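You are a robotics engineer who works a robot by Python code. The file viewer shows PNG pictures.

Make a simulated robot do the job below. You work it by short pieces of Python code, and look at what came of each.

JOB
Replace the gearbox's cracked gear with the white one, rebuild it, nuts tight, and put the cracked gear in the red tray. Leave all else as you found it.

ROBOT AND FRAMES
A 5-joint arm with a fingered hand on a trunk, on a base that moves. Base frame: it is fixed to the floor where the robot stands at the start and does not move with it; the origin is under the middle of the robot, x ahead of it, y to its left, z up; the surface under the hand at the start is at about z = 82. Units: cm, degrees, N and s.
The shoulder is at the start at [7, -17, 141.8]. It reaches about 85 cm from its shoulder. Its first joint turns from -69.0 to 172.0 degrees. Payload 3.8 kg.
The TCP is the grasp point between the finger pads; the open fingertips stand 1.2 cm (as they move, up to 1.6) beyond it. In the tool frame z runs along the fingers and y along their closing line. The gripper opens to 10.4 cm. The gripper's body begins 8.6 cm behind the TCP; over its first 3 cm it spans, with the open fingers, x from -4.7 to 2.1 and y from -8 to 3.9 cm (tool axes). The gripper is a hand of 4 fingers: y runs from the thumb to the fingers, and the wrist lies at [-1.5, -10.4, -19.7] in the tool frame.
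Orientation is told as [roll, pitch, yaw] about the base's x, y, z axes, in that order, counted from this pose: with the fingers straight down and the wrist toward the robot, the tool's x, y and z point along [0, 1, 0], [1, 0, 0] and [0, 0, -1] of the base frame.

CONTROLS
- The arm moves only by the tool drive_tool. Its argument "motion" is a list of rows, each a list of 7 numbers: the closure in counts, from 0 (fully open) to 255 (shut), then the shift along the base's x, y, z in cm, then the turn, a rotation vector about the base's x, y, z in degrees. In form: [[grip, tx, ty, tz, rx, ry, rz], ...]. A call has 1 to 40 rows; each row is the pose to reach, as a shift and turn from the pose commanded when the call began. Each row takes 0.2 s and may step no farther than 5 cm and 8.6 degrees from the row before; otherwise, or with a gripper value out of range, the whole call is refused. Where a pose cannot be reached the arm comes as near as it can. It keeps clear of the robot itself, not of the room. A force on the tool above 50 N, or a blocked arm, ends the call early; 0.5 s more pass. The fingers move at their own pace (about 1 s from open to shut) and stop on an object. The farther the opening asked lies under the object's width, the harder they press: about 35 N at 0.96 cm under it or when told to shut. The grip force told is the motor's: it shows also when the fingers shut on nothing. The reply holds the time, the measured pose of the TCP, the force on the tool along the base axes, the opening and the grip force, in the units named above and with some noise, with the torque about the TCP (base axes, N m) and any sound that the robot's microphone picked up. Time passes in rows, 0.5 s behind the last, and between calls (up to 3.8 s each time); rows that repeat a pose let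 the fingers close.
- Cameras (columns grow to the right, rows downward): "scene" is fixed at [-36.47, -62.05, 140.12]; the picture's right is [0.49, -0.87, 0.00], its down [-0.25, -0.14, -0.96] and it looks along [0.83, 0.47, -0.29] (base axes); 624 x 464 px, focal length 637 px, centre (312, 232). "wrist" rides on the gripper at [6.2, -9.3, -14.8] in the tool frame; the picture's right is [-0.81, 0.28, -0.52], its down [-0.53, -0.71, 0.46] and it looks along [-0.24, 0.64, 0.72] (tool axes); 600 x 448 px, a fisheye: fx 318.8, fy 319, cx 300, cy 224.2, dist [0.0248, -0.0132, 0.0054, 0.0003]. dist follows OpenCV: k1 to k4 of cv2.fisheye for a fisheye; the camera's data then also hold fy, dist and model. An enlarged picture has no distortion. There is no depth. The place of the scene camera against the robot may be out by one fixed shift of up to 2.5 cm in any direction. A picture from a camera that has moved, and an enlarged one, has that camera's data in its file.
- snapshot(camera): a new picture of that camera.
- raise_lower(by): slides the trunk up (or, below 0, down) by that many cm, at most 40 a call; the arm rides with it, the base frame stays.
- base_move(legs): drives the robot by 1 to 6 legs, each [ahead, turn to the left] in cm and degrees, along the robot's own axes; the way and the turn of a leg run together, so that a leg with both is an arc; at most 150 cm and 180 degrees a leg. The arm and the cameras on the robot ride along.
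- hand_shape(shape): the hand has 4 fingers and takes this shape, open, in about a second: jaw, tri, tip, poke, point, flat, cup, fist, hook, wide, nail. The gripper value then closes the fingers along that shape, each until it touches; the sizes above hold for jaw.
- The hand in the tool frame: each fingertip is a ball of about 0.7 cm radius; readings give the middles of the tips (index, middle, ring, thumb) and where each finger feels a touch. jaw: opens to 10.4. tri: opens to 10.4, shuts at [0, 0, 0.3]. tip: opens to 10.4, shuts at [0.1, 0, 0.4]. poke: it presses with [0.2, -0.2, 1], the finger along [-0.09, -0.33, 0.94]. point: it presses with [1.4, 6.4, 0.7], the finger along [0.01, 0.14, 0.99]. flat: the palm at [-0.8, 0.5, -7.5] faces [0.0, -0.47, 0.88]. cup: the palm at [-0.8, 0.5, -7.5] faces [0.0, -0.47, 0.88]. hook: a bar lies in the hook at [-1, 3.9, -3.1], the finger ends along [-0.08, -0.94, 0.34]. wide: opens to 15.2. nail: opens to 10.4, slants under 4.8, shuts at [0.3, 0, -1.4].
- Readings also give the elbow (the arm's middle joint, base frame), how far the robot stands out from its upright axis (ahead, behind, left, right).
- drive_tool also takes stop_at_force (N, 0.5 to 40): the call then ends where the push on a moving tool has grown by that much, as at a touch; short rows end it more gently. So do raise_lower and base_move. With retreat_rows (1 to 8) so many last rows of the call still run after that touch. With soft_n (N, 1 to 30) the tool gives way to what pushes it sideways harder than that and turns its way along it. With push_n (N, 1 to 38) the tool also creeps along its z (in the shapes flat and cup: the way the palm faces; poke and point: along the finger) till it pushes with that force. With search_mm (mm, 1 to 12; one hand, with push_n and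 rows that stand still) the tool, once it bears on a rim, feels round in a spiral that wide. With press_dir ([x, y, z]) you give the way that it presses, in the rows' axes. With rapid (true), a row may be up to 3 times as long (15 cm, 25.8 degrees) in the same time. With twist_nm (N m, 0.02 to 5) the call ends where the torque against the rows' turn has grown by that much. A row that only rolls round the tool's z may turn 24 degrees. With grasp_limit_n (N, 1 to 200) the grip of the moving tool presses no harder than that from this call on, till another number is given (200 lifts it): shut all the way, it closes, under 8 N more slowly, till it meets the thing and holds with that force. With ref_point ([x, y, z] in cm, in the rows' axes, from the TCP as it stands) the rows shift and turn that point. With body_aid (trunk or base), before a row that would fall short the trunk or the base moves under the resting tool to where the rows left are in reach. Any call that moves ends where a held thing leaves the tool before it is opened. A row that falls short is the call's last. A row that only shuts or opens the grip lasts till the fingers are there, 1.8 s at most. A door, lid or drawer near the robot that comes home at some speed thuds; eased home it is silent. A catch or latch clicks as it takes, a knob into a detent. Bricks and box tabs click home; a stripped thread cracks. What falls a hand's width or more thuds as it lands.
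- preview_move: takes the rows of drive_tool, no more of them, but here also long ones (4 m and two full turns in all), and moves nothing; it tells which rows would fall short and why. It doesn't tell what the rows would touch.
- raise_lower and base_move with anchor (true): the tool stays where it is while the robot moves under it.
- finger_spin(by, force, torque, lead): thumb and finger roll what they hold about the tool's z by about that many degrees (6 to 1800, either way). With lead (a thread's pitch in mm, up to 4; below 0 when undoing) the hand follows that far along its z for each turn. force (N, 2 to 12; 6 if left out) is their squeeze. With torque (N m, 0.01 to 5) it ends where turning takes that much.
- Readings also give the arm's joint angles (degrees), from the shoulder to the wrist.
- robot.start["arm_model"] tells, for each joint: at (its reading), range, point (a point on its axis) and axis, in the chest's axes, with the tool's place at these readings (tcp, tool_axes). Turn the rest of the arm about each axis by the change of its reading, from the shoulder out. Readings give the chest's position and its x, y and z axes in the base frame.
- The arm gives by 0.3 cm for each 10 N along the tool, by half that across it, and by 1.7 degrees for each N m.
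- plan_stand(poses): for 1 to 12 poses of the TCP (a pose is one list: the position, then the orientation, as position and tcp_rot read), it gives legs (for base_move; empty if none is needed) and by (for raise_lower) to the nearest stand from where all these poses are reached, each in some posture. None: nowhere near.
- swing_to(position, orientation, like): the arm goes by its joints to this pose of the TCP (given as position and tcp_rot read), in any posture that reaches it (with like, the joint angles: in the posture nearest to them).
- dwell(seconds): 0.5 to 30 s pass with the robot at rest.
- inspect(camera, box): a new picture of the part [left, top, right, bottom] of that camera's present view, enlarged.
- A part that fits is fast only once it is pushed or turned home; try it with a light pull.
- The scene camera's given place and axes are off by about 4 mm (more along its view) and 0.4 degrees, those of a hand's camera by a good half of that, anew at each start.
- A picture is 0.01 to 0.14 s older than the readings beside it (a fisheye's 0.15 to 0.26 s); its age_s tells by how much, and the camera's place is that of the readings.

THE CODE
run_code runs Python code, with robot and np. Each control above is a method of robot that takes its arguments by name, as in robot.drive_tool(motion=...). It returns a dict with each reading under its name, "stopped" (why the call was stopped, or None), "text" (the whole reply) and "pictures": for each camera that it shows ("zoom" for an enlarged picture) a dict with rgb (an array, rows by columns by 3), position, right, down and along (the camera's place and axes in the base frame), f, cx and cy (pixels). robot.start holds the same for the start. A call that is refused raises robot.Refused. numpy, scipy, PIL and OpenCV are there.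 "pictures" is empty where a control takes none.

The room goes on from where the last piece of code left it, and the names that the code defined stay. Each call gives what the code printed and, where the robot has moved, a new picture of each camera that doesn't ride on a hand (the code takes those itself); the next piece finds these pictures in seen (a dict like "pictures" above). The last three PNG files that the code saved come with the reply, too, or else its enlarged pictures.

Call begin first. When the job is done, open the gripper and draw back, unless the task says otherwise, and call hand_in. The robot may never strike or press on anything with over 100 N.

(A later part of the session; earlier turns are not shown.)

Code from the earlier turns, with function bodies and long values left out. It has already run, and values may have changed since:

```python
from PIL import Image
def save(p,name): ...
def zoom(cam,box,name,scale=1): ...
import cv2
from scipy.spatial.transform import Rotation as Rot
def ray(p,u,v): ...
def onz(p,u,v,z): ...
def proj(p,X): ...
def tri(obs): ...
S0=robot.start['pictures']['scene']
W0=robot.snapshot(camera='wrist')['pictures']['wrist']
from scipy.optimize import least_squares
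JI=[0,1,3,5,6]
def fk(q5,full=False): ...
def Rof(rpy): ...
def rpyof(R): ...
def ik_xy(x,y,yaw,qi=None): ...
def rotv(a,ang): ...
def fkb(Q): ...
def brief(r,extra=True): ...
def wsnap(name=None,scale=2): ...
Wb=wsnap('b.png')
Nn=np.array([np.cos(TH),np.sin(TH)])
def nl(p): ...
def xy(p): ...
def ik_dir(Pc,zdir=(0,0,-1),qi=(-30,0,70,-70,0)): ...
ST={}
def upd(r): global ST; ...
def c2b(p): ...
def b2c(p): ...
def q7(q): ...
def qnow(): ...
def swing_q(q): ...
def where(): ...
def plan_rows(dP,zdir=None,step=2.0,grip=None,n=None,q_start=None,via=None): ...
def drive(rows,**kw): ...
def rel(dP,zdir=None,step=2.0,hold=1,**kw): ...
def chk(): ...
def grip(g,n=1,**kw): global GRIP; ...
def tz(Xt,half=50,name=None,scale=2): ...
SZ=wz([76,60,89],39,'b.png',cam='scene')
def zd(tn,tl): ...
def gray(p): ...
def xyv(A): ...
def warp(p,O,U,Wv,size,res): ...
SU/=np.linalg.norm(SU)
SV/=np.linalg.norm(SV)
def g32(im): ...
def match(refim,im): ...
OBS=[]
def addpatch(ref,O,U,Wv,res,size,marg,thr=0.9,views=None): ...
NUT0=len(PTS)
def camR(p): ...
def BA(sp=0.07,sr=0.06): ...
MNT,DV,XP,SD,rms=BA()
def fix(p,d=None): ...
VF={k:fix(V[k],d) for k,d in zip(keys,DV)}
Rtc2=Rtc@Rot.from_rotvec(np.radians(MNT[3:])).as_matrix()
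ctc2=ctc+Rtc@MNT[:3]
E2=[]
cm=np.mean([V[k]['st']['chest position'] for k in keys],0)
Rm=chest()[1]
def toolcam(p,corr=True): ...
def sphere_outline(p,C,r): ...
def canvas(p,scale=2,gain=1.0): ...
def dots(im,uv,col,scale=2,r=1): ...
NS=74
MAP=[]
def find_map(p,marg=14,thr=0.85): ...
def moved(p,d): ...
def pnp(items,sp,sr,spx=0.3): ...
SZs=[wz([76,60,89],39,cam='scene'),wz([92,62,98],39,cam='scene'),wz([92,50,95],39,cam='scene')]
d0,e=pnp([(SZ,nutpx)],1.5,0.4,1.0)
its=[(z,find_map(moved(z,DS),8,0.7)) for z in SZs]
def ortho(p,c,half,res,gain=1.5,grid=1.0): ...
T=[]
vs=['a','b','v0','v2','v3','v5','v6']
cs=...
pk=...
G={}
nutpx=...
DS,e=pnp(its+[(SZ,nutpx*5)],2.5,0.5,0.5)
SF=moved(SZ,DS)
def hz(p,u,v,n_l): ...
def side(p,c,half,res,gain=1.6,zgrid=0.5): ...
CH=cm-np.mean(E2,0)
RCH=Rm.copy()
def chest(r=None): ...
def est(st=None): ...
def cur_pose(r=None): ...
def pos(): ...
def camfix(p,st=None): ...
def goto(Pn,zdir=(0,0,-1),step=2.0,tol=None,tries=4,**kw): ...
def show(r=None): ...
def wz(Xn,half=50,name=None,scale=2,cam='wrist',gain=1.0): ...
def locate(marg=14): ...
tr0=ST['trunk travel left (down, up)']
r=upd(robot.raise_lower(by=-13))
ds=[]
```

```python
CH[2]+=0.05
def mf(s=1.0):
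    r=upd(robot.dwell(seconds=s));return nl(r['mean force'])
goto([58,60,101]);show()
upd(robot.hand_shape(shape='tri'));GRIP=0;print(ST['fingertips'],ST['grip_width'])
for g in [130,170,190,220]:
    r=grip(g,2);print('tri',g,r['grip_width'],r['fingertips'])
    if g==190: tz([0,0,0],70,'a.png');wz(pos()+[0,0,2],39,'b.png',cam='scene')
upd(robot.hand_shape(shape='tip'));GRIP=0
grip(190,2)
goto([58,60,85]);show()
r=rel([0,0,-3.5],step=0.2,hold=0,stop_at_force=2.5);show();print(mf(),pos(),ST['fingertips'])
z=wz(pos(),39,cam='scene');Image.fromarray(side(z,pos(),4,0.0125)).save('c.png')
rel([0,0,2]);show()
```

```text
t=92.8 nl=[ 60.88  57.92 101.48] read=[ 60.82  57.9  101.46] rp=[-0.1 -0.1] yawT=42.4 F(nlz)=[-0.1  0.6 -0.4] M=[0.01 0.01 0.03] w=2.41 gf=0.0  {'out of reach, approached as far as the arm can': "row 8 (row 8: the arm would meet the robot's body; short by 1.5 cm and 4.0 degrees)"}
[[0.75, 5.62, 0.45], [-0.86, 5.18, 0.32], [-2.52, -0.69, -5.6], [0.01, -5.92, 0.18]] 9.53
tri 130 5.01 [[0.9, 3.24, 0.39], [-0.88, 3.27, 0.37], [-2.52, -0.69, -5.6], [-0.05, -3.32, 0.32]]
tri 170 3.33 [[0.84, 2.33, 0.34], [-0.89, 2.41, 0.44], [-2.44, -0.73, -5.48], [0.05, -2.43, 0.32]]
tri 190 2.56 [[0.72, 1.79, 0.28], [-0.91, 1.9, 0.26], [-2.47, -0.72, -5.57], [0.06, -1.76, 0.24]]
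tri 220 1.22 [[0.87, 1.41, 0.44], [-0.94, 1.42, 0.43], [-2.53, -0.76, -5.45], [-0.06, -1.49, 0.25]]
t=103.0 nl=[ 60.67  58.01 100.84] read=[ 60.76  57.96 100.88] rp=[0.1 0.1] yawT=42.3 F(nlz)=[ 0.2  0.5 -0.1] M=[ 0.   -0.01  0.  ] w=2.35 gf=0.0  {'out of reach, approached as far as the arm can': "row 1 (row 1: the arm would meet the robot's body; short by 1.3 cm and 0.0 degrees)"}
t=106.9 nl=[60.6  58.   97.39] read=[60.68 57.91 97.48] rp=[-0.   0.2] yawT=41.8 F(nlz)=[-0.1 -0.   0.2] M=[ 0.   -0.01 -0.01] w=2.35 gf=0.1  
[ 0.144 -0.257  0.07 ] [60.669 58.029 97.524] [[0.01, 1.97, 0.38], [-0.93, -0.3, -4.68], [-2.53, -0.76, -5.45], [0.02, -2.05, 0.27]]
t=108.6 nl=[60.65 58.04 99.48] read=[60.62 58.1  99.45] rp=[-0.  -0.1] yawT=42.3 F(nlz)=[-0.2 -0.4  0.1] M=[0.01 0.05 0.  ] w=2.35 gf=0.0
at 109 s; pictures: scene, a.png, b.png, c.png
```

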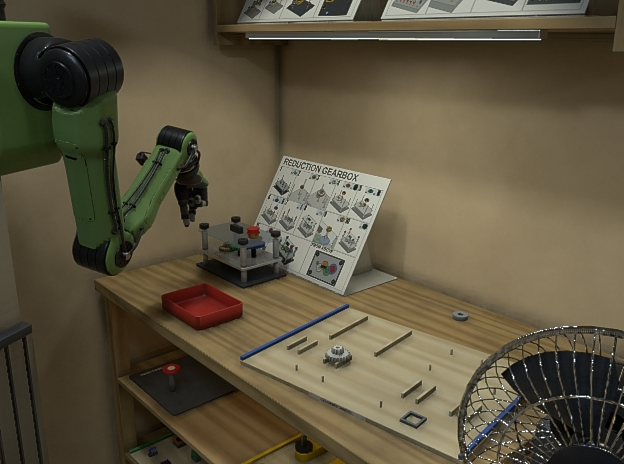

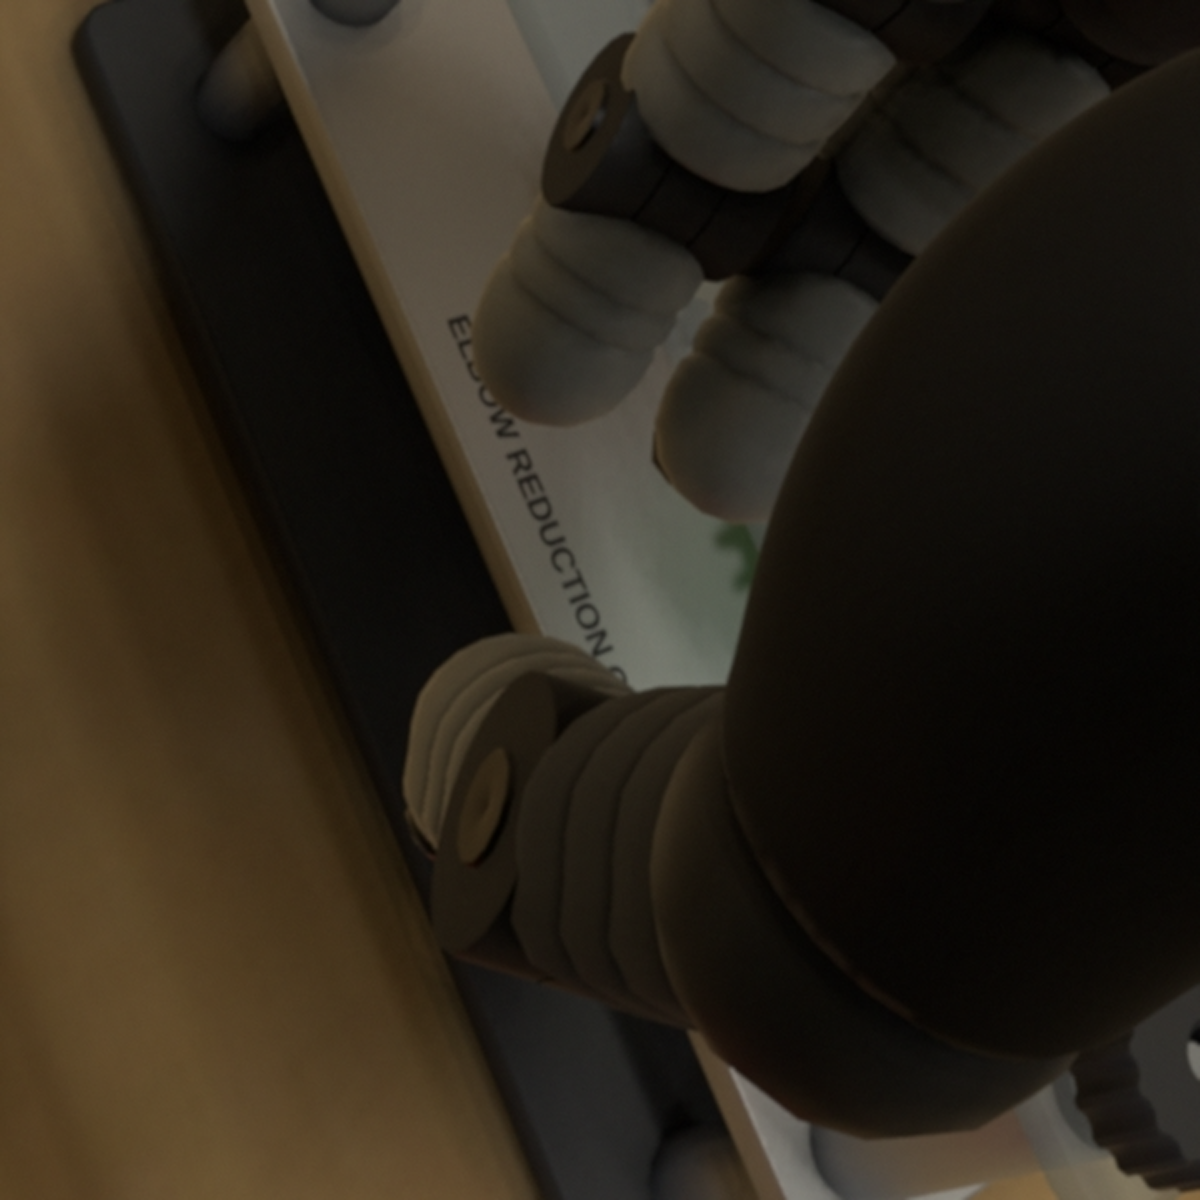

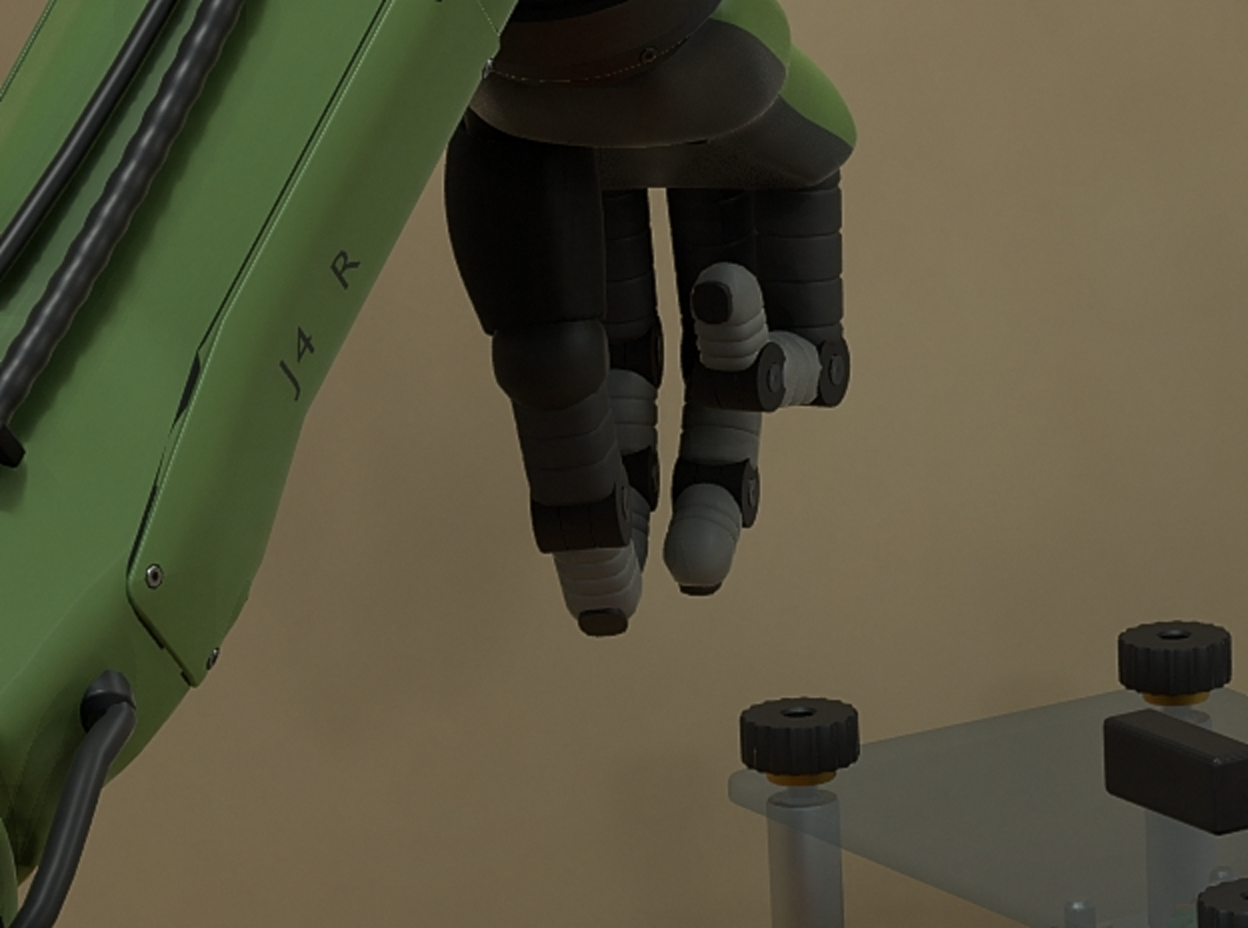

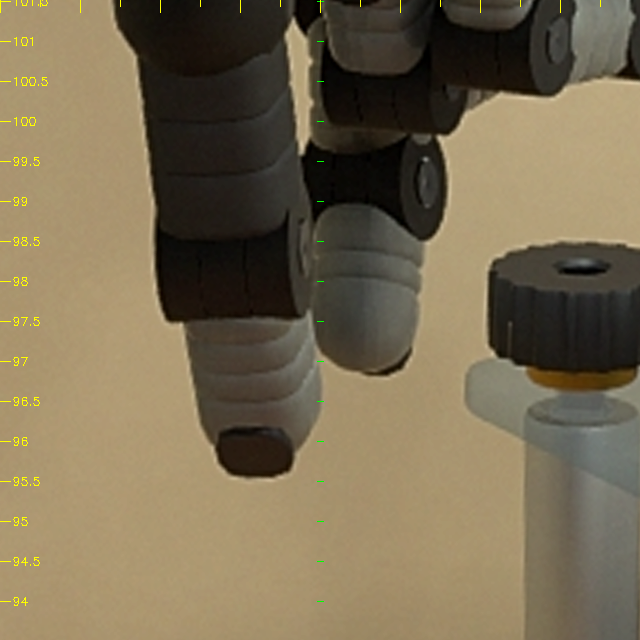

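```python
def rel(dP,zdir=None,step=2.0,hold=1,strict=True,**kw):
    rows=plan_rows(dP,zdir,step)
    rows+= [rows[-1]]*min(hold,40-len(rows))
    r=drive(rows,**kw)
    if strict and any(k.startswith('out of reach') for k in r): show();raise RuntimeError('fell short')
    return r
def can(Pn,zdir=(0,0,-1)):
    try: rows=plan_rows(xy(np.array(Pn,float))-est()[0],zdir,4.0)
    except RuntimeError as ex: return 'IK'
    r=robot.preview_move(motion=rows)
    w=r.get('would fall short')
    if not w: 
        return '%3.0f'%(rpyof(Rot.from_rotvec(np.radians(rows[-1][4:])).as_matrix()@est()[1])[2]+19.45)
    return 'body' if 'body' in str(w).split(';')[0] else 'no'
goto([66,50,100]);show()
for z in (83,99):
    print('z',z,'   l=',list(range(74,21,-4)))
    for n_ in range(82,49,-4):
        print(n_,' '.join('%5s'%can([n_,l_,z]) for l_ in range(74,21,-4)))
```

```text
t=110.1 nl=[65.95 50.01 99.9 ] read=[66.   50.09 99.94] rp=[0.1 0.1] yawT=19.3 F(nlz)=[ 0.6 -0.3  0.7] M=[0.   0.   0.01] w=2.35 gf=0.1  
z 83    l= [74, 70, 66, 62, 58, 54, 50, 46, 42, 38, 34, 30, 26, 22]
82    IK    IK    32    27    23    18    12     7     1    -5   -12   -19   -27   -35
78    IK    38    34    30    25    20    14     8     2    -4   -11   -19   -27   -37
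74    46    42    37    33    27    22    16    11     4    -2    -9   -17   -26   -37
70  body    45    41    36    30    25    19    13     7     0    -7   -14   -24   -36
66  body  body  body    39    33    28    22    16    10     4    -3   -10   -19   -31
62  body  body  body  body    37    31    25    19    13     7     1    -5   -12   -22
58  body  body  body  body    40    34    28    22    17    11     6     2    -2    -3
54    IK  body  body  body  body    37    31    25    20    16    12    10    11    26
50    IK    IK    IK  body  body  body  body    28    23    20    17    18    26    45
z 99    l= [74, 70, 66, 62, 58, 54, 50, 46, 42, 38, 34, 30, 26, 22]
82    41    37    32    27    22    15     9     1    -6   -15   -24   -33   -44   -56
78    45    41    36    30    24    18    11     3    -5   -14   -25   -36   -49   -64
74    49    45    40    34    27    21    13     5    -4   -14   -25   -38   -54    IK
70  body    50    44    38    31    24    16     8    -2   -12   -24   -38    IK    IK
66  body  body  body    43    35    28    20    11     1    -9   -22   -38    IK    IK
62  body  body  body  body    40    32    24    15     5    -6   -19   -35    IK    IK
58    IK    IK  body  body  body    37    28    19     9    -1   -14   -30    IK    IK
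54    IK    IK    IK  body  body  body    33    IK    IK    IK    IK    IK    IK    IK
50    IK    IK    IK    IK  body  body    IK    IK    IK    IK    IK    IK    IK    IK
at 110 s; pictures: scene
```

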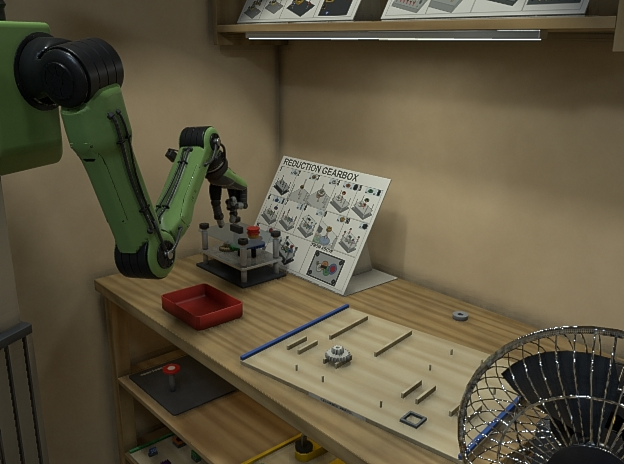

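```python
goto([72,36,99]);goto([72,36,86]);show()
r=rel([0,0,-4.5],step=0.2,hold=0,stop_at_force=2.5);show();print(mf(),pos(),ST['fingertips'])
z=wz(pos(),39,cam='scene');Image.fromarray(side(z,pos(),4,0.0125)).save('c.png')
rel([0,0,3]);goto([72,36,97]);show()
zb=wz([64,8,82],85,cam='scene');Image.fromarray(ortho(zb,[65,8,82.4],24,0.05,1.2,4)).save('a.png')
Image.fromarray(ortho(fix(Wb),[65,28,82],28,0.06,1.2,4)).save('b.png')
```

```text
t=114.9 nl=[71.99 36.16 86.15] read=[72.06 36.2  86.23] rp=[-0.2  0.4] yawT=-6.9 F(nlz)=[0.1 0.4 0.2] M=[ 0.04 -0.02  0.01] w=2.35 gf=0.0  
t=118.8 nl=[72.01 36.08 83.24] read=[71.94 35.97 83.19] rp=[-0.   0.3] yawT=-4.9 F(nlz)=[0.9 0.1 1.2] M=[0.01 0.01 0.03] w=2.48 gf=0.0 STOP: stopped in row 17: the force on the tool changed by as much as was asked; the commanded pose now lies on the row's line, as far along as the tool got {'touch': [[0.3, 2.22, 1.25], None, None, None], 'stopped in row 17': "the force on the tool changed by as much as was asked; the commanded pose now lies on the row's line, as far along as the tool got"}
[ 0.178 -0.234  0.25 ] [71.896 36.171 83.216] [[-0.03, 2.13, 0.34], [-0.93, -0.3, -4.68], [-2.53, -0.76, -5.45], [0.02, -2.05, 0.27]]
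t=122.9 nl=[71.91 36.   96.92] read=[71.88 36.08 96.88] rp=[0.1 0. ] yawT=-16.8 F(nlz)=[-0.9  0.  -0.4] M=[ 0.01 -0.02  0.01] w=2.45 gf=0.1
at 123 s; pictures: scene, c.png, a.png, b.png
```

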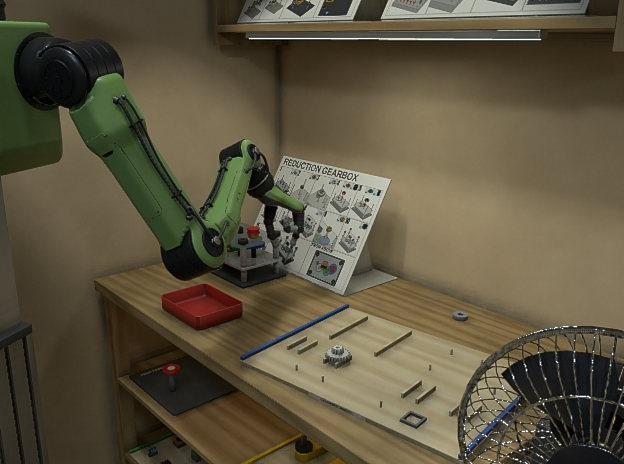

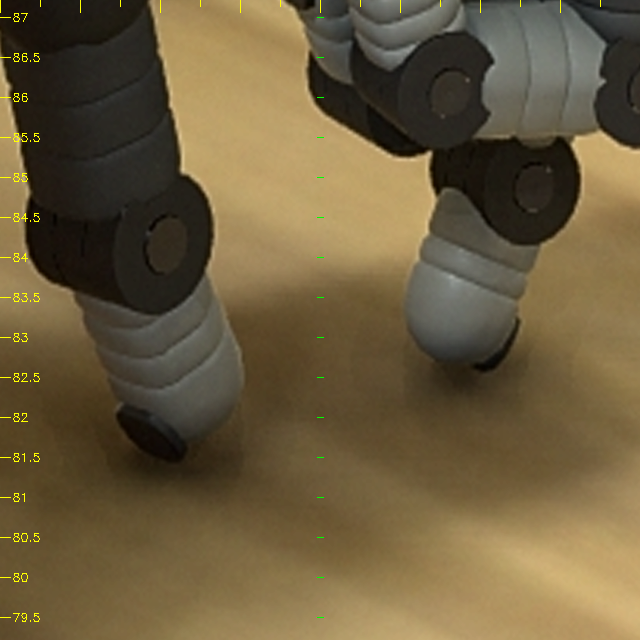

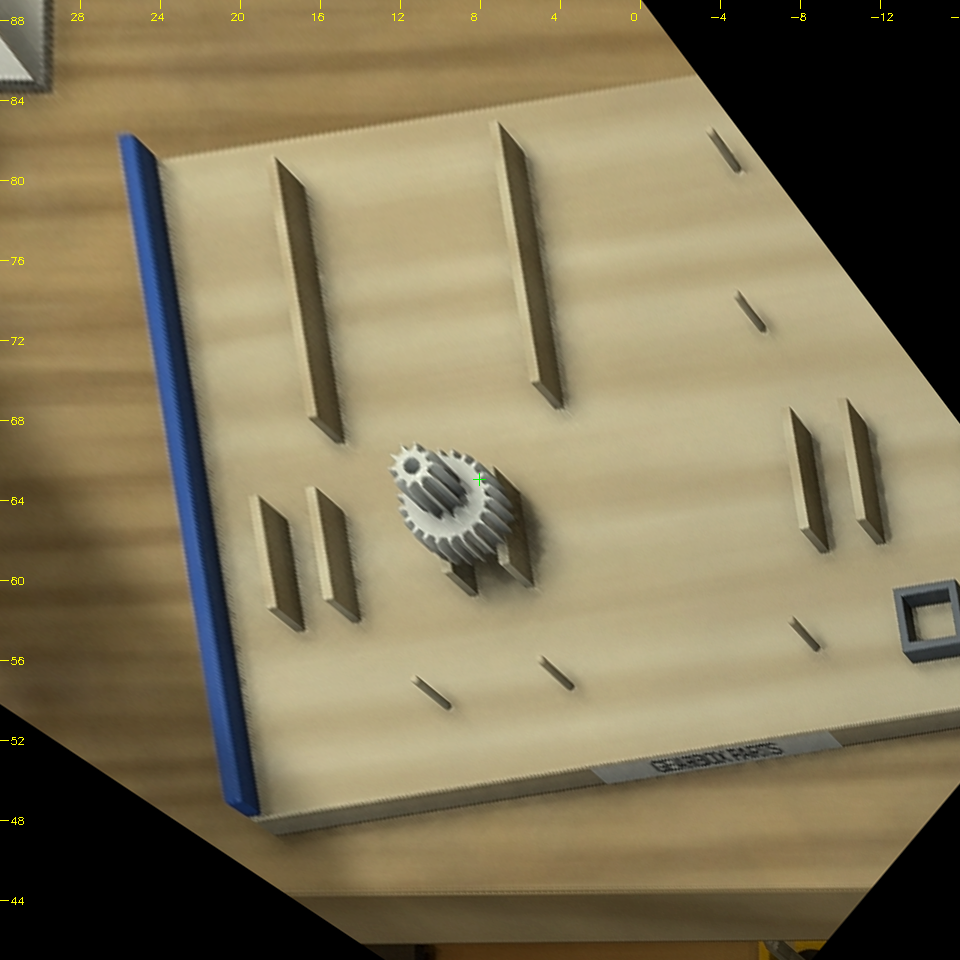

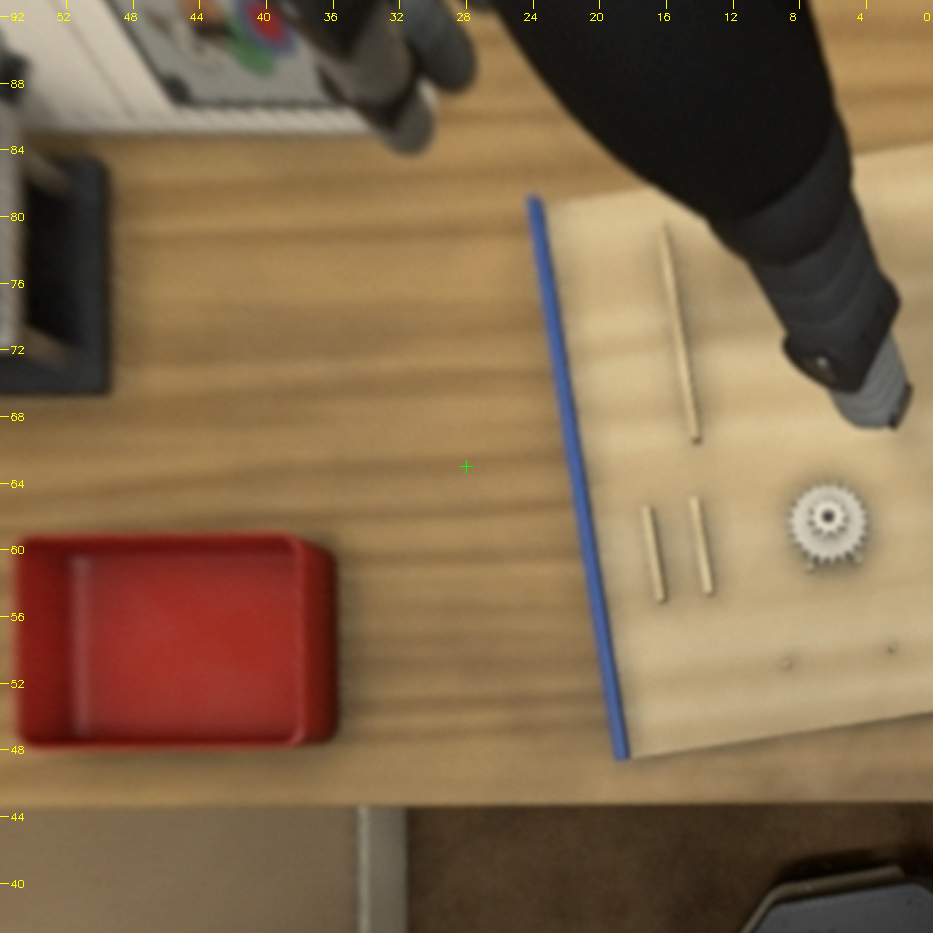

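```python
ZT=82.0
def shape(s):
    global GRIP
    upd(robot.hand_shape(shape=s));GRIP=0
def views(c=None,half=60,sh=3.5,gain=1.6):
    c=pos() if c is None else np.array(c,float)
    w=wz(c,half);s=wz(c,39,cam='scene')
    a=canvas(w,1.2,gain);b=side(s,c,sh,2*sh/720.001,gain)
    b=cv2.resize(b,(720,720));Image.fromarray(np.hstack([a,b])).save('a.png');return w,s
goto([72,42,100]);shape('tri');grip(128,2)
K=G['knob']
goto([K[0],K[1],99],tol=0.06);show()
goto([K[0],K[1],96.8],tol=0.05);show()
r=goto([K[0],K[1],94.72],step=0.5,stop_at_force=3);show()
goto([K[0],K[1],94.72],tol=0.05);show();print(ST['fingertips'])
views([K[0],K[1],94.4]);
```

```text
t=130.9 nl=[76.75 54.87 98.93] read=[76.7  54.9  98.83] rp=[ 0.  -0.2] yawT=20.0 F(nlz)=[ 0.  -0.3  0.1] M=[ 0.01 -0.06 -0.01] w=5.19 gf=0.0  
t=133.7 nl=[76.72 54.88 96.86] read=[76.64 54.83 96.78] rp=[ 0.1 -0.2] yawT=20.1 F(nlz)=[-0.7 -0.2 -0.1] M=[-0.02  0.    0.03] w=5.19 gf=0.0  
t=135.1 nl=[76.86 54.82 94.73] read=[76.81 54.92 94.65] rp=[0.  0.3] yawT=20.1 F(nlz)=[0.2 0.2 0.2] M=[ 0.03 -0.01  0.04] w=5.19 gf=0.1  
t=138.0 nl=[76.75 54.88 94.68] read=[76.84 54.93 94.68] rp=[-0.  -0.1] yawT=20.5 F(nlz)=[-0.   0.1  0. ] M=[0.02 0.01 0.  ] w=5.19 gf=0.1  
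[[0.8, 3.34, 0.44], [-0.95, 3.35, 0.29], [-2.53, -0.76, -5.45], [0.06, -3.44, 0.3]]
at 138 s; pictures: scene, a.png
```

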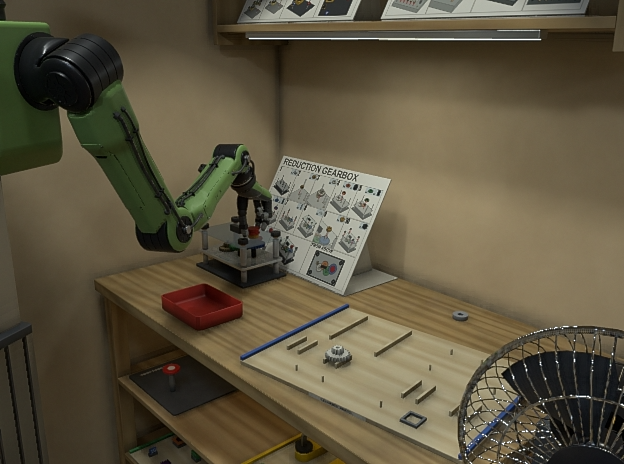

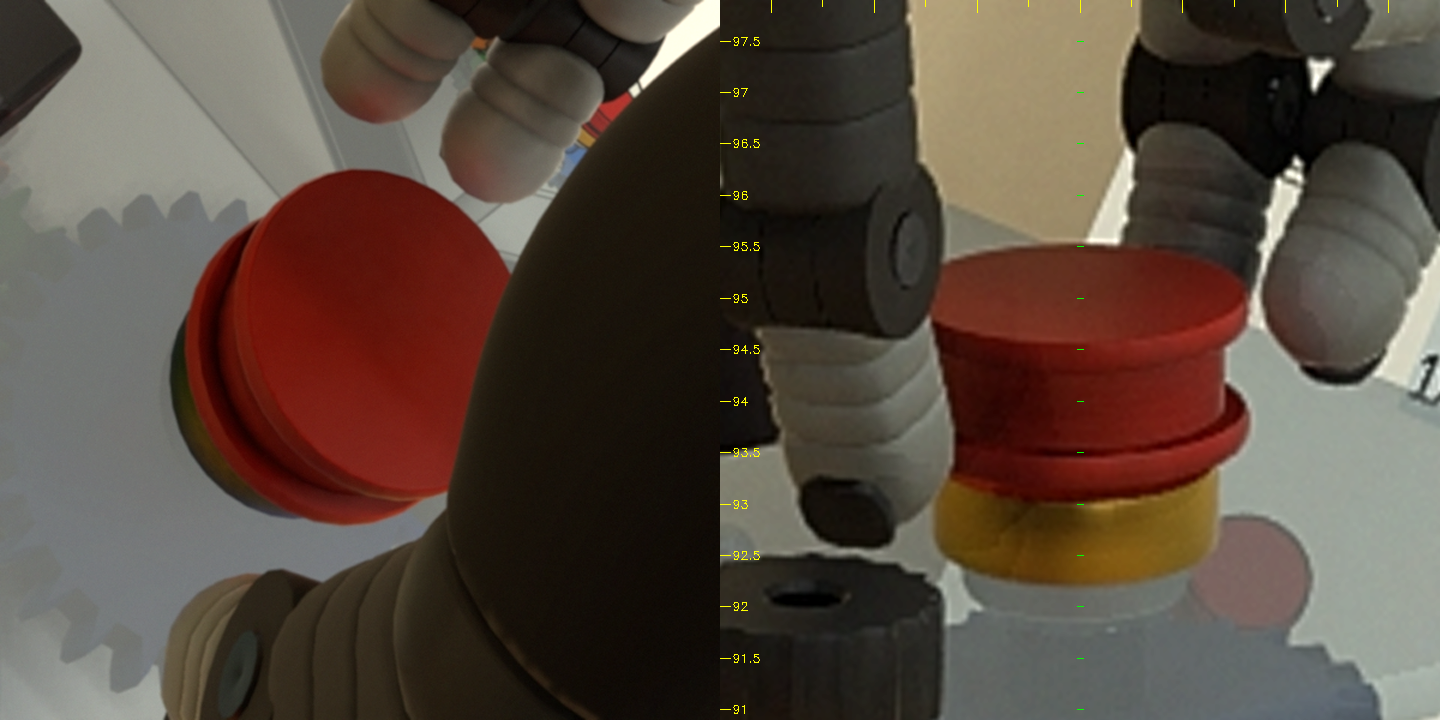

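```python
r=grip(255,1,grasp_limit_n=20);show();print(mf(),ST['fingertips'],ST.get('touch'))
REC={}
REC['knob']=dict(p=pos(),q=qnow(),w=wz(pos(),60),tips=ST['fingertips'])
for i in range(3):
    r=rel([0,0,0.25],step=0.125,hold=0,stop_at_force=12);show();print('   mean',mf(0.6))
    if r.get('stopped'): break
views([K[0],K[1],94.0]);
```

```text
t=139.5 nl=[76.78 54.89 94.7 ] read=[76.88 54.92 94.7 ] rp=[-0.  -0.2] yawT=20.5 F(nlz)=[ 1.4 -0.   0.2] M=[ 0.02 -0.    0.  ] w=2.58 gf=13.7  {'mean force': [0.17, 0.21, -0.04], 'touch': [[0.71, 1.51, 0.3], [-0.68, 1.47, 0.48], None, [-0.02, -1.69, 0.07]]}
[1.185 0.037 0.13 ] [[0.87, 1.85, 0.38], [-0.86, 1.91, 0.42], [-2.52, -0.67, -6.45], [0.1, -1.97, 0.24]] [[0.62, 1.6, 0.31], [-0.72, 1.63, 0.46], None, [-0.04, -1.62, 0.07]]
t=141.5 nl=[76.77 54.79 94.85] read=[76.91 54.87 94.87] rp=[-0.1 -0.2] yawT=20.4 F(nlz)=[ 2.5  1.  -0.4] M=[ 0.02 -0.03 -0.03] w=2.4 gf=14.8  {'touch': [[0.72, 1.56, 0.26], [-0.68, 1.59, 0.52], None, [-0.02, -1.63, 0.15]]}
   mean [ 1.556 -0.172  0.05 ]
t=143.1 nl=[76.79 54.93 95.22] read=[76.84 54.82 95.18] rp=[ 0.  -0.4] yawT=20.5 F(nlz)=[ 1.3  0.7 -0.1] M=[-0.   -0.09 -0.01] w=2.35 gf=15.6  {'touch': [[0.69, 1.55, 0.27], [-0.85, 1.58, 0.39], None, [0.02, -1.66, 0.18]]}
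   mean [ 1.945  0.019 -1.04 ]
t=144.4 nl=[76.77 54.82 95.46] read=[76.81 54.94 95.51] rp=[-0.1 -0.3] yawT=20.4 F(nlz)=[ 2.5  0.2 -1.5] M=[ 0.01 -0.09 -0.02] w=2.33 gf=19.9  {'touch': [[0.68, 1.55, 0.15], [-0.81, 1.61, 0.49], None, [-0.02, -1.62, 0.03]]}
   mean [ 2.017  0.023 -1.18 ]
at 145 s; pictures: scene, a.png
```

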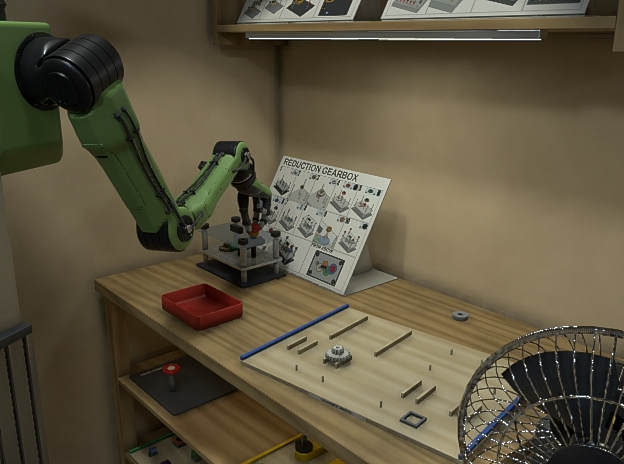

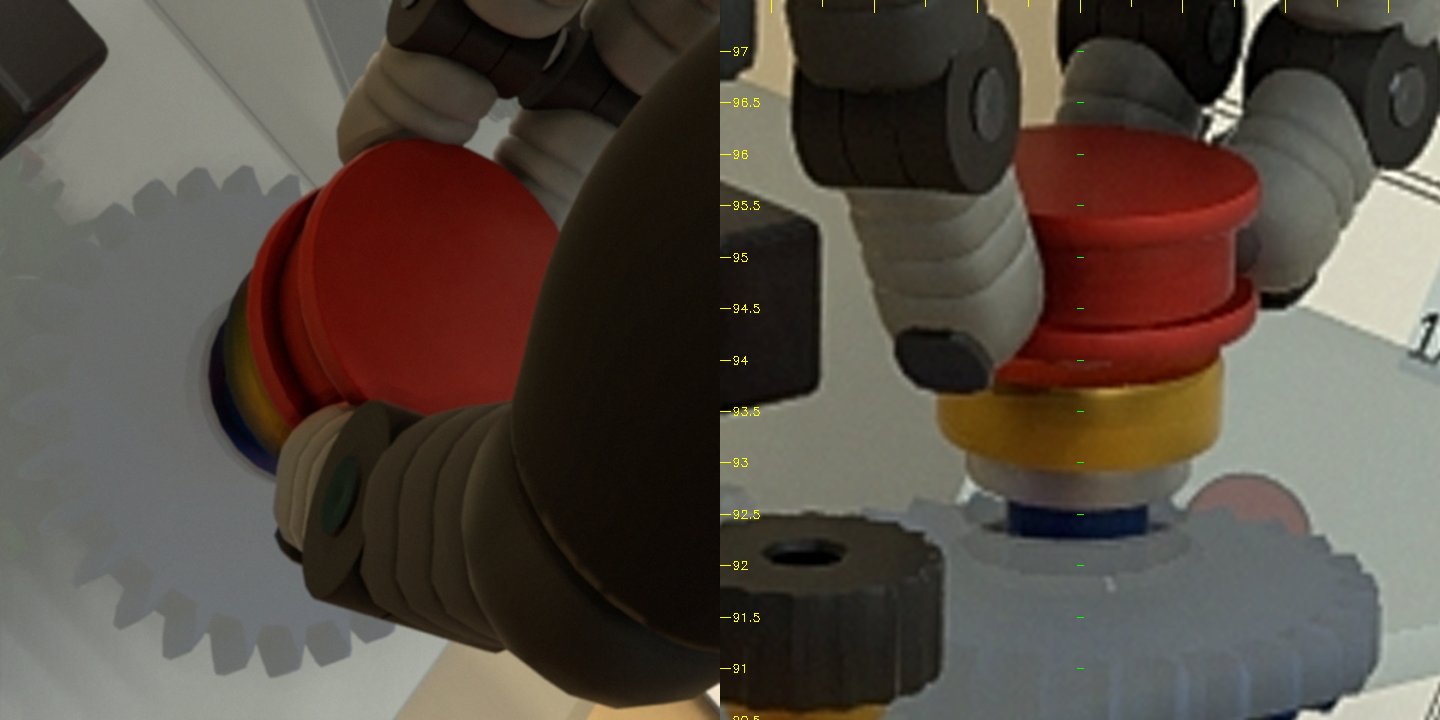

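```python
rel([0.08*Nn[0],0.08*Nn[1],0.1]);show()
for i in range(8):
    r=rel([0,0,0.15],step=0.15,hold=0);f=mf(0.6);show(r);print('   mean',f)
    if r.get('stopped') or f[2]<-7: break
views([K[0],K[1],93.0],sh=5);
```

```text
t=145.8 nl=[76.81 54.84 95.55] read=[76.96 54.87 95.54] rp=[-0.1 -0.2] yawT=20.4 F(nlz)=[ 0.1 -0.2 -1.4] M=[ 0.01 -0.04  0.  ] w=2.34 gf=14.3  {'touch': [[0.67, 1.62, 0.15], [-0.67, 1.64, 0.51], None, [-0.03, -1.64, 0.04]]}
t=146.6 nl=[76.83 54.75 95.54] read=[76.98 54.85 95.55] rp=[-0.  -0.1] yawT=20.1 F(nlz)=[-0.3  0.5 -4.4] M=[ 0.02 -0.07  0.02] w=2.37 gf=19.9  {'touch': [[0.64, 1.53, 0.19], [-0.67, 1.51, 0.46], None, [0.07, -1.67, 0.01]]}
   mean [-0.737  0.556 -4.9  ]
t=147.6 nl=[76.78 54.85 95.65] read=[76.84 54.69 95.54] rp=[ 0.1 -0.2] yawT=20.1 F(nlz)=[-1.1  0.5 -5.7] M=[ 0.   -0.13  0.02] w=2.3 gf=20.2  {'touch': [[0.68, 1.5, 0.17], [-0.64, 1.59, 0.54], None, [-0.04, -1.66, 0.08]]}
   mean [-1.18   0.548 -6.5  ]
t=148.9 nl=[76.88 54.8  95.97] read=[76.92 54.86 95.92] rp=[ 0.  -0.2] yawT=20.1 F(nlz)=[ 0.3 -0.3 -0.7] M=[ 0.   -0.01 -0.02] w=2.43 gf=14.3  {'touch': [[0.66, 1.5, 0.22], [-0.71, 1.49, 0.5], None, [0.0, -1.69, 0.07]], 'heard': 'pop'}
   mean [ 0.31   0.173 -0.34 ]
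t=150.1 nl=[76.81 54.89 96.18] read=[76.71 54.89 96.24] rp=[ 0.1 -0.2] yawT=20.1 F(nlz)=[ 0.9 -0.4  0. ] M=[-0.   -0.02  0.  ] w=2.52 gf=13.6  {'touch': [[0.69, 1.6, 0.22], [-0.77, 1.55, 0.42], None, [0.02, -1.71, 0.08]]}
   mean [-0.024  0.098 -0.21 ]
t=151.4 nl=[76.79 54.88 96.28] read=[76.81 54.88 96.32] rp=[ 0.1 -0.1] yawT=20.1 F(nlz)=[-0.3  1.1 -0.2] M=[0.01 0.01 0.02] w=2.52 gf=14.1  {'touch': [[0.72, 1.57, 0.2], [-0.78, 1.52, 0.43], None, [-0.01, -1.72, 0.13]]}
   mean [-0.3   -0.021  0.04 ]
t=152.3 nl=[76.84 54.91 96.42] read=[76.84 54.98 96.35] rp=[ 0.1 -0.2] yawT=20.1 F(nlz)=[-1.3 -0.2  0.2] M=[-0.01 -0.    0.  ] w=2.52 gf=14.1  {'touch': [[0.7, 1.6, 0.17], [-0.75, 1.45, 0.39], None, [-0.01, -1.65, 0.06]]}
   mean [-0.038  0.199 -0.18 ]
t=153.4 nl=[76.75 54.88 96.54] read=[76.8  54.87 96.54] rp=[ 0.1 -0.1] yawT=20.1 F(nlz)=[-0.4 -0.3 -0.6] M=[ 0.    0.   -0.01] w=2.52 gf=14.2  {'touch': [[0.62, 1.55, 0.17], [-0.65, 1.43, 0.35], None, [0.09, -1.67, 0.07]]}
   mean [-0.093  0.052  0.16 ]
t=154.6 nl=[76.81 54.92 96.86] read=[76.78 54.86 96.67] rp=[ 0.1 -0.3] yawT=20.1 F(nlz)=[-1.3 -0.6  0.1] M=[ 0.02 -0.    0.  ] w=2.52 gf=13.9  {'touch': [[0.75, 1.71, 0.18], [-0.68, 1.52, 0.43], None, [-0.03, -1.72, 0.07]]}
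   mean [-0.024  0.098 -0.18 ]
at 155 s; pictures: scene, a.png
```

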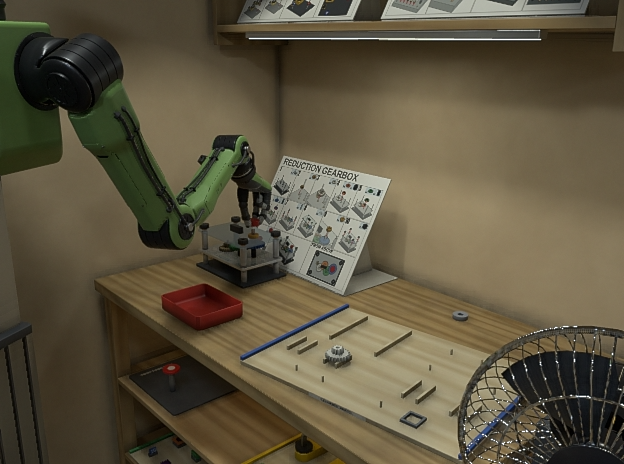

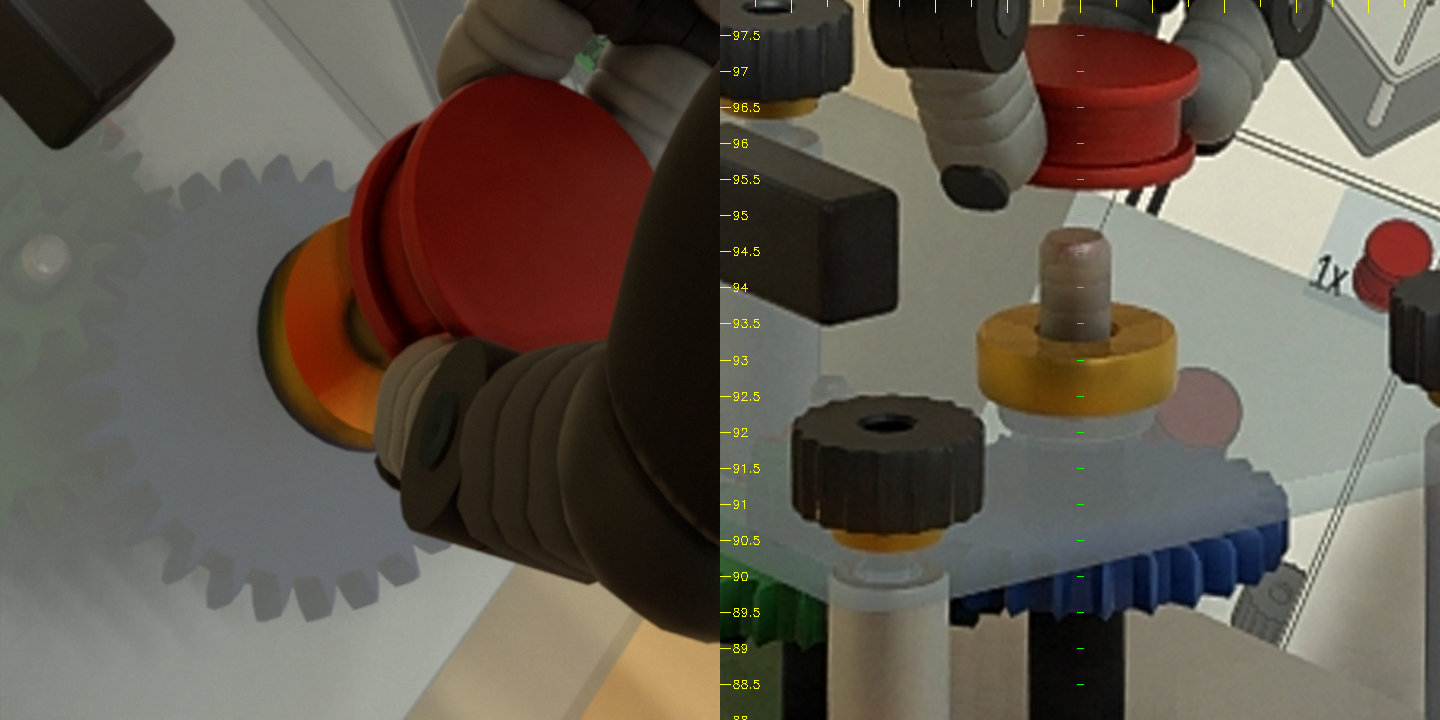

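```python
def g_for(w):
    return int(np.clip(round(np.interp(w,[0,0.87,2.45,3.25,4.1,5.1,6.5,8.13,9.78],[255,230,190,170,150,130,100,60,0])),0,255))
def down_touch(maxd,f=2.0,step=0.1):
    n=int(min(40,max(2,round(maxd/step))))
    r=drive(plan_rows([0,0,-maxd],n=n),stop_at_force=f);return r
def open_to(w,n=1):
    return grip(g_for(w),n)
def inhand_pic(half=60): return wz(pos(),half)
REC['knob']['held']=inhand_pic()
rel([0,0,2]);goto([73.5,44.5,98.5]);goto([73.5,44.5,84.2],tol=0.1);show()
r=down_touch(1.5);show();print(mf(0.6))
views(pos());
```

```text
t=159.8 nl=[73.57 44.57 84.26] read=[73.48 44.51 84.24] rp=[-0.1  0.2] yawT=8.2 F(nlz)=[ 0.7 -0.4 -0.2] M=[-0.02  0.02  0.  ] w=2.54 gf=14.1  {'touch': [[0.72, 1.51, 0.14], [-0.67, 1.44, 0.32], None, [0.13, -1.73, 0.12]]}
t=162.8 nl=[73.5  44.48 83.1 ] read=[73.47 44.38 83.19] rp=[-0.   0.4] yawT=8.2 F(nlz)=[-0.6 -0.6  0.3] M=[ 0.   -0.03 -0.01] w=2.39 gf=16.0 STOP: stopped in row 13: the force on the tool changed by as much as was asked; the commanded pose now lies on the row's line, as far along as the tool got {'touch': [[0.65, 1.49, 0.32], [-0.65, 1.48, 0.54], None, [-0.01, -1.75, 0.16]], 'stopped in row 13': "the force on the tool changed by as much as was asked; the commanded pose now lies on the row's line, as far along as the tool got"}
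[0.05  0.039 1.14 ]
at 163 s; pictures: scene, a.png
```

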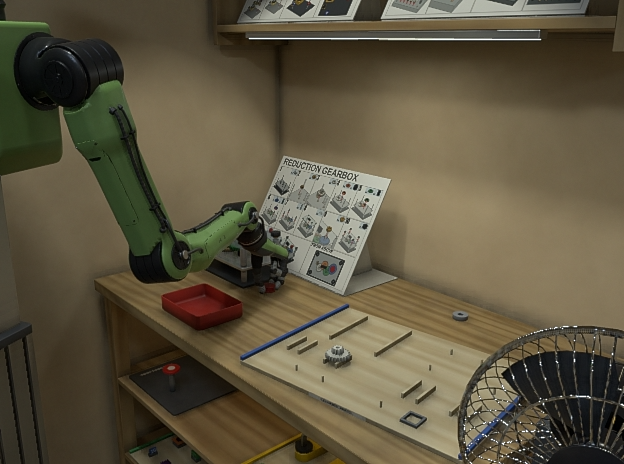

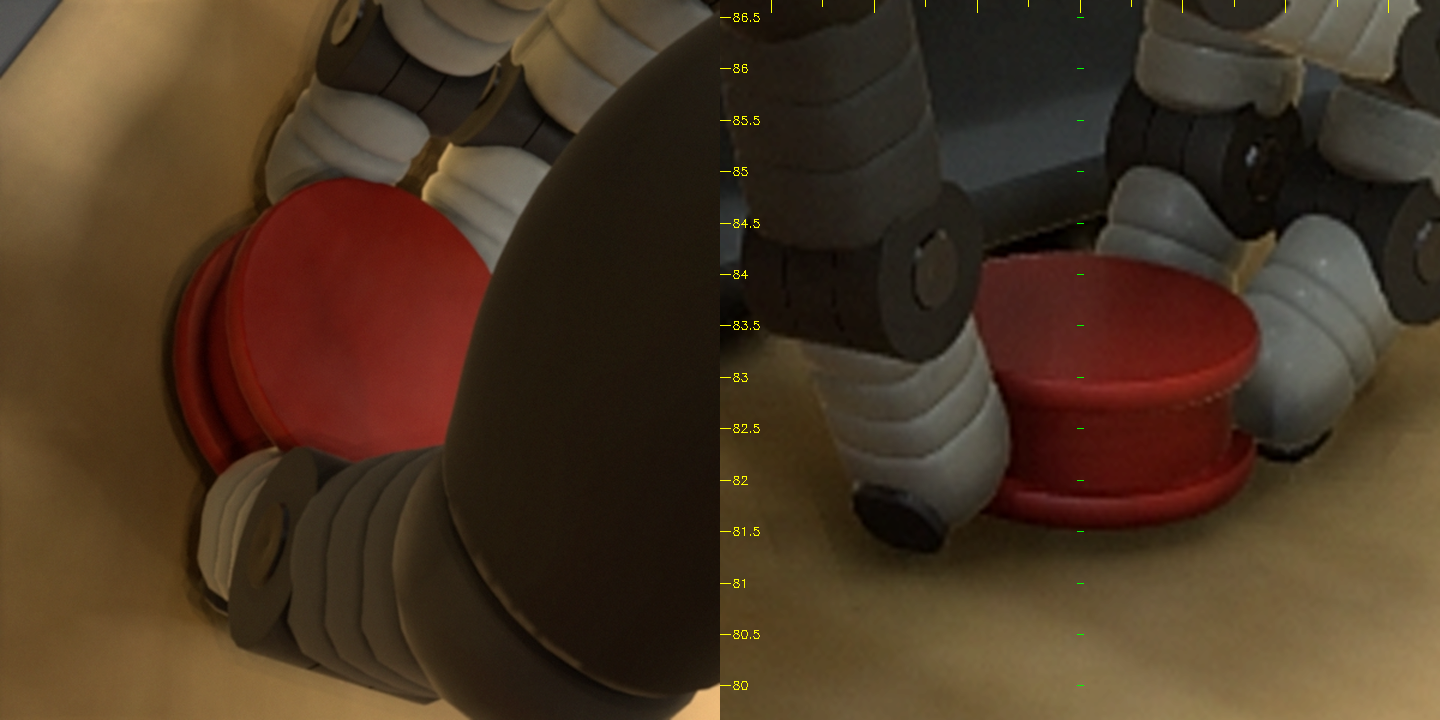

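```python
rel([0,0,0.08]);REC['knob']['put']=pos();open_to(4.8,2);show();REC['knob']['putpic']=inhand_pic()
rel([0,0,3],step=1);goto([72,44.5,99]);shape('tip');open_to(4.2,2)
def over(name,z,tol=0.05,**kw):
    c=G[name];return goto([c[0],c[1],z],tol=tol,**kw)
over('FR',98,tol=0.1);over('FR',95.6,tol=0.05);over('FR',94.0,tol=0.05,step=0.5,stop_at_force=3);show();print(ST['fingertips'])
views([*G['FR'][:2],93.6]);
```

```text
t=165.7 nl=[73.56 44.44 83.28] read=[73.61 44.48 83.3 ] rp=[-0.1  0.3] yawT=8.3 F(nlz)=[-0.1 -0.1 -0.2] M=[ 0.02 -0.02 -0.02] w=4.81 gf=0.0  {'mean force': [-0.11, -0.28, -0.18]}
t=177.4 nl=[71.03 51.15 94.02] read=[71.02 51.14 94.07] rp=[0.1 0. ] yawT=18.2 F(nlz)=[-0.1 -1.1 -0.2] M=[ 0.01 -0.01 -0.01] w=4.26 gf=0.1  
[[0.05, 2.88, 0.4], [-0.93, -0.46, -4.7], [-2.51, -0.71, -5.51], [0.01, -2.99, 0.33]]
at 177 s; pictures: scene, a.png
```

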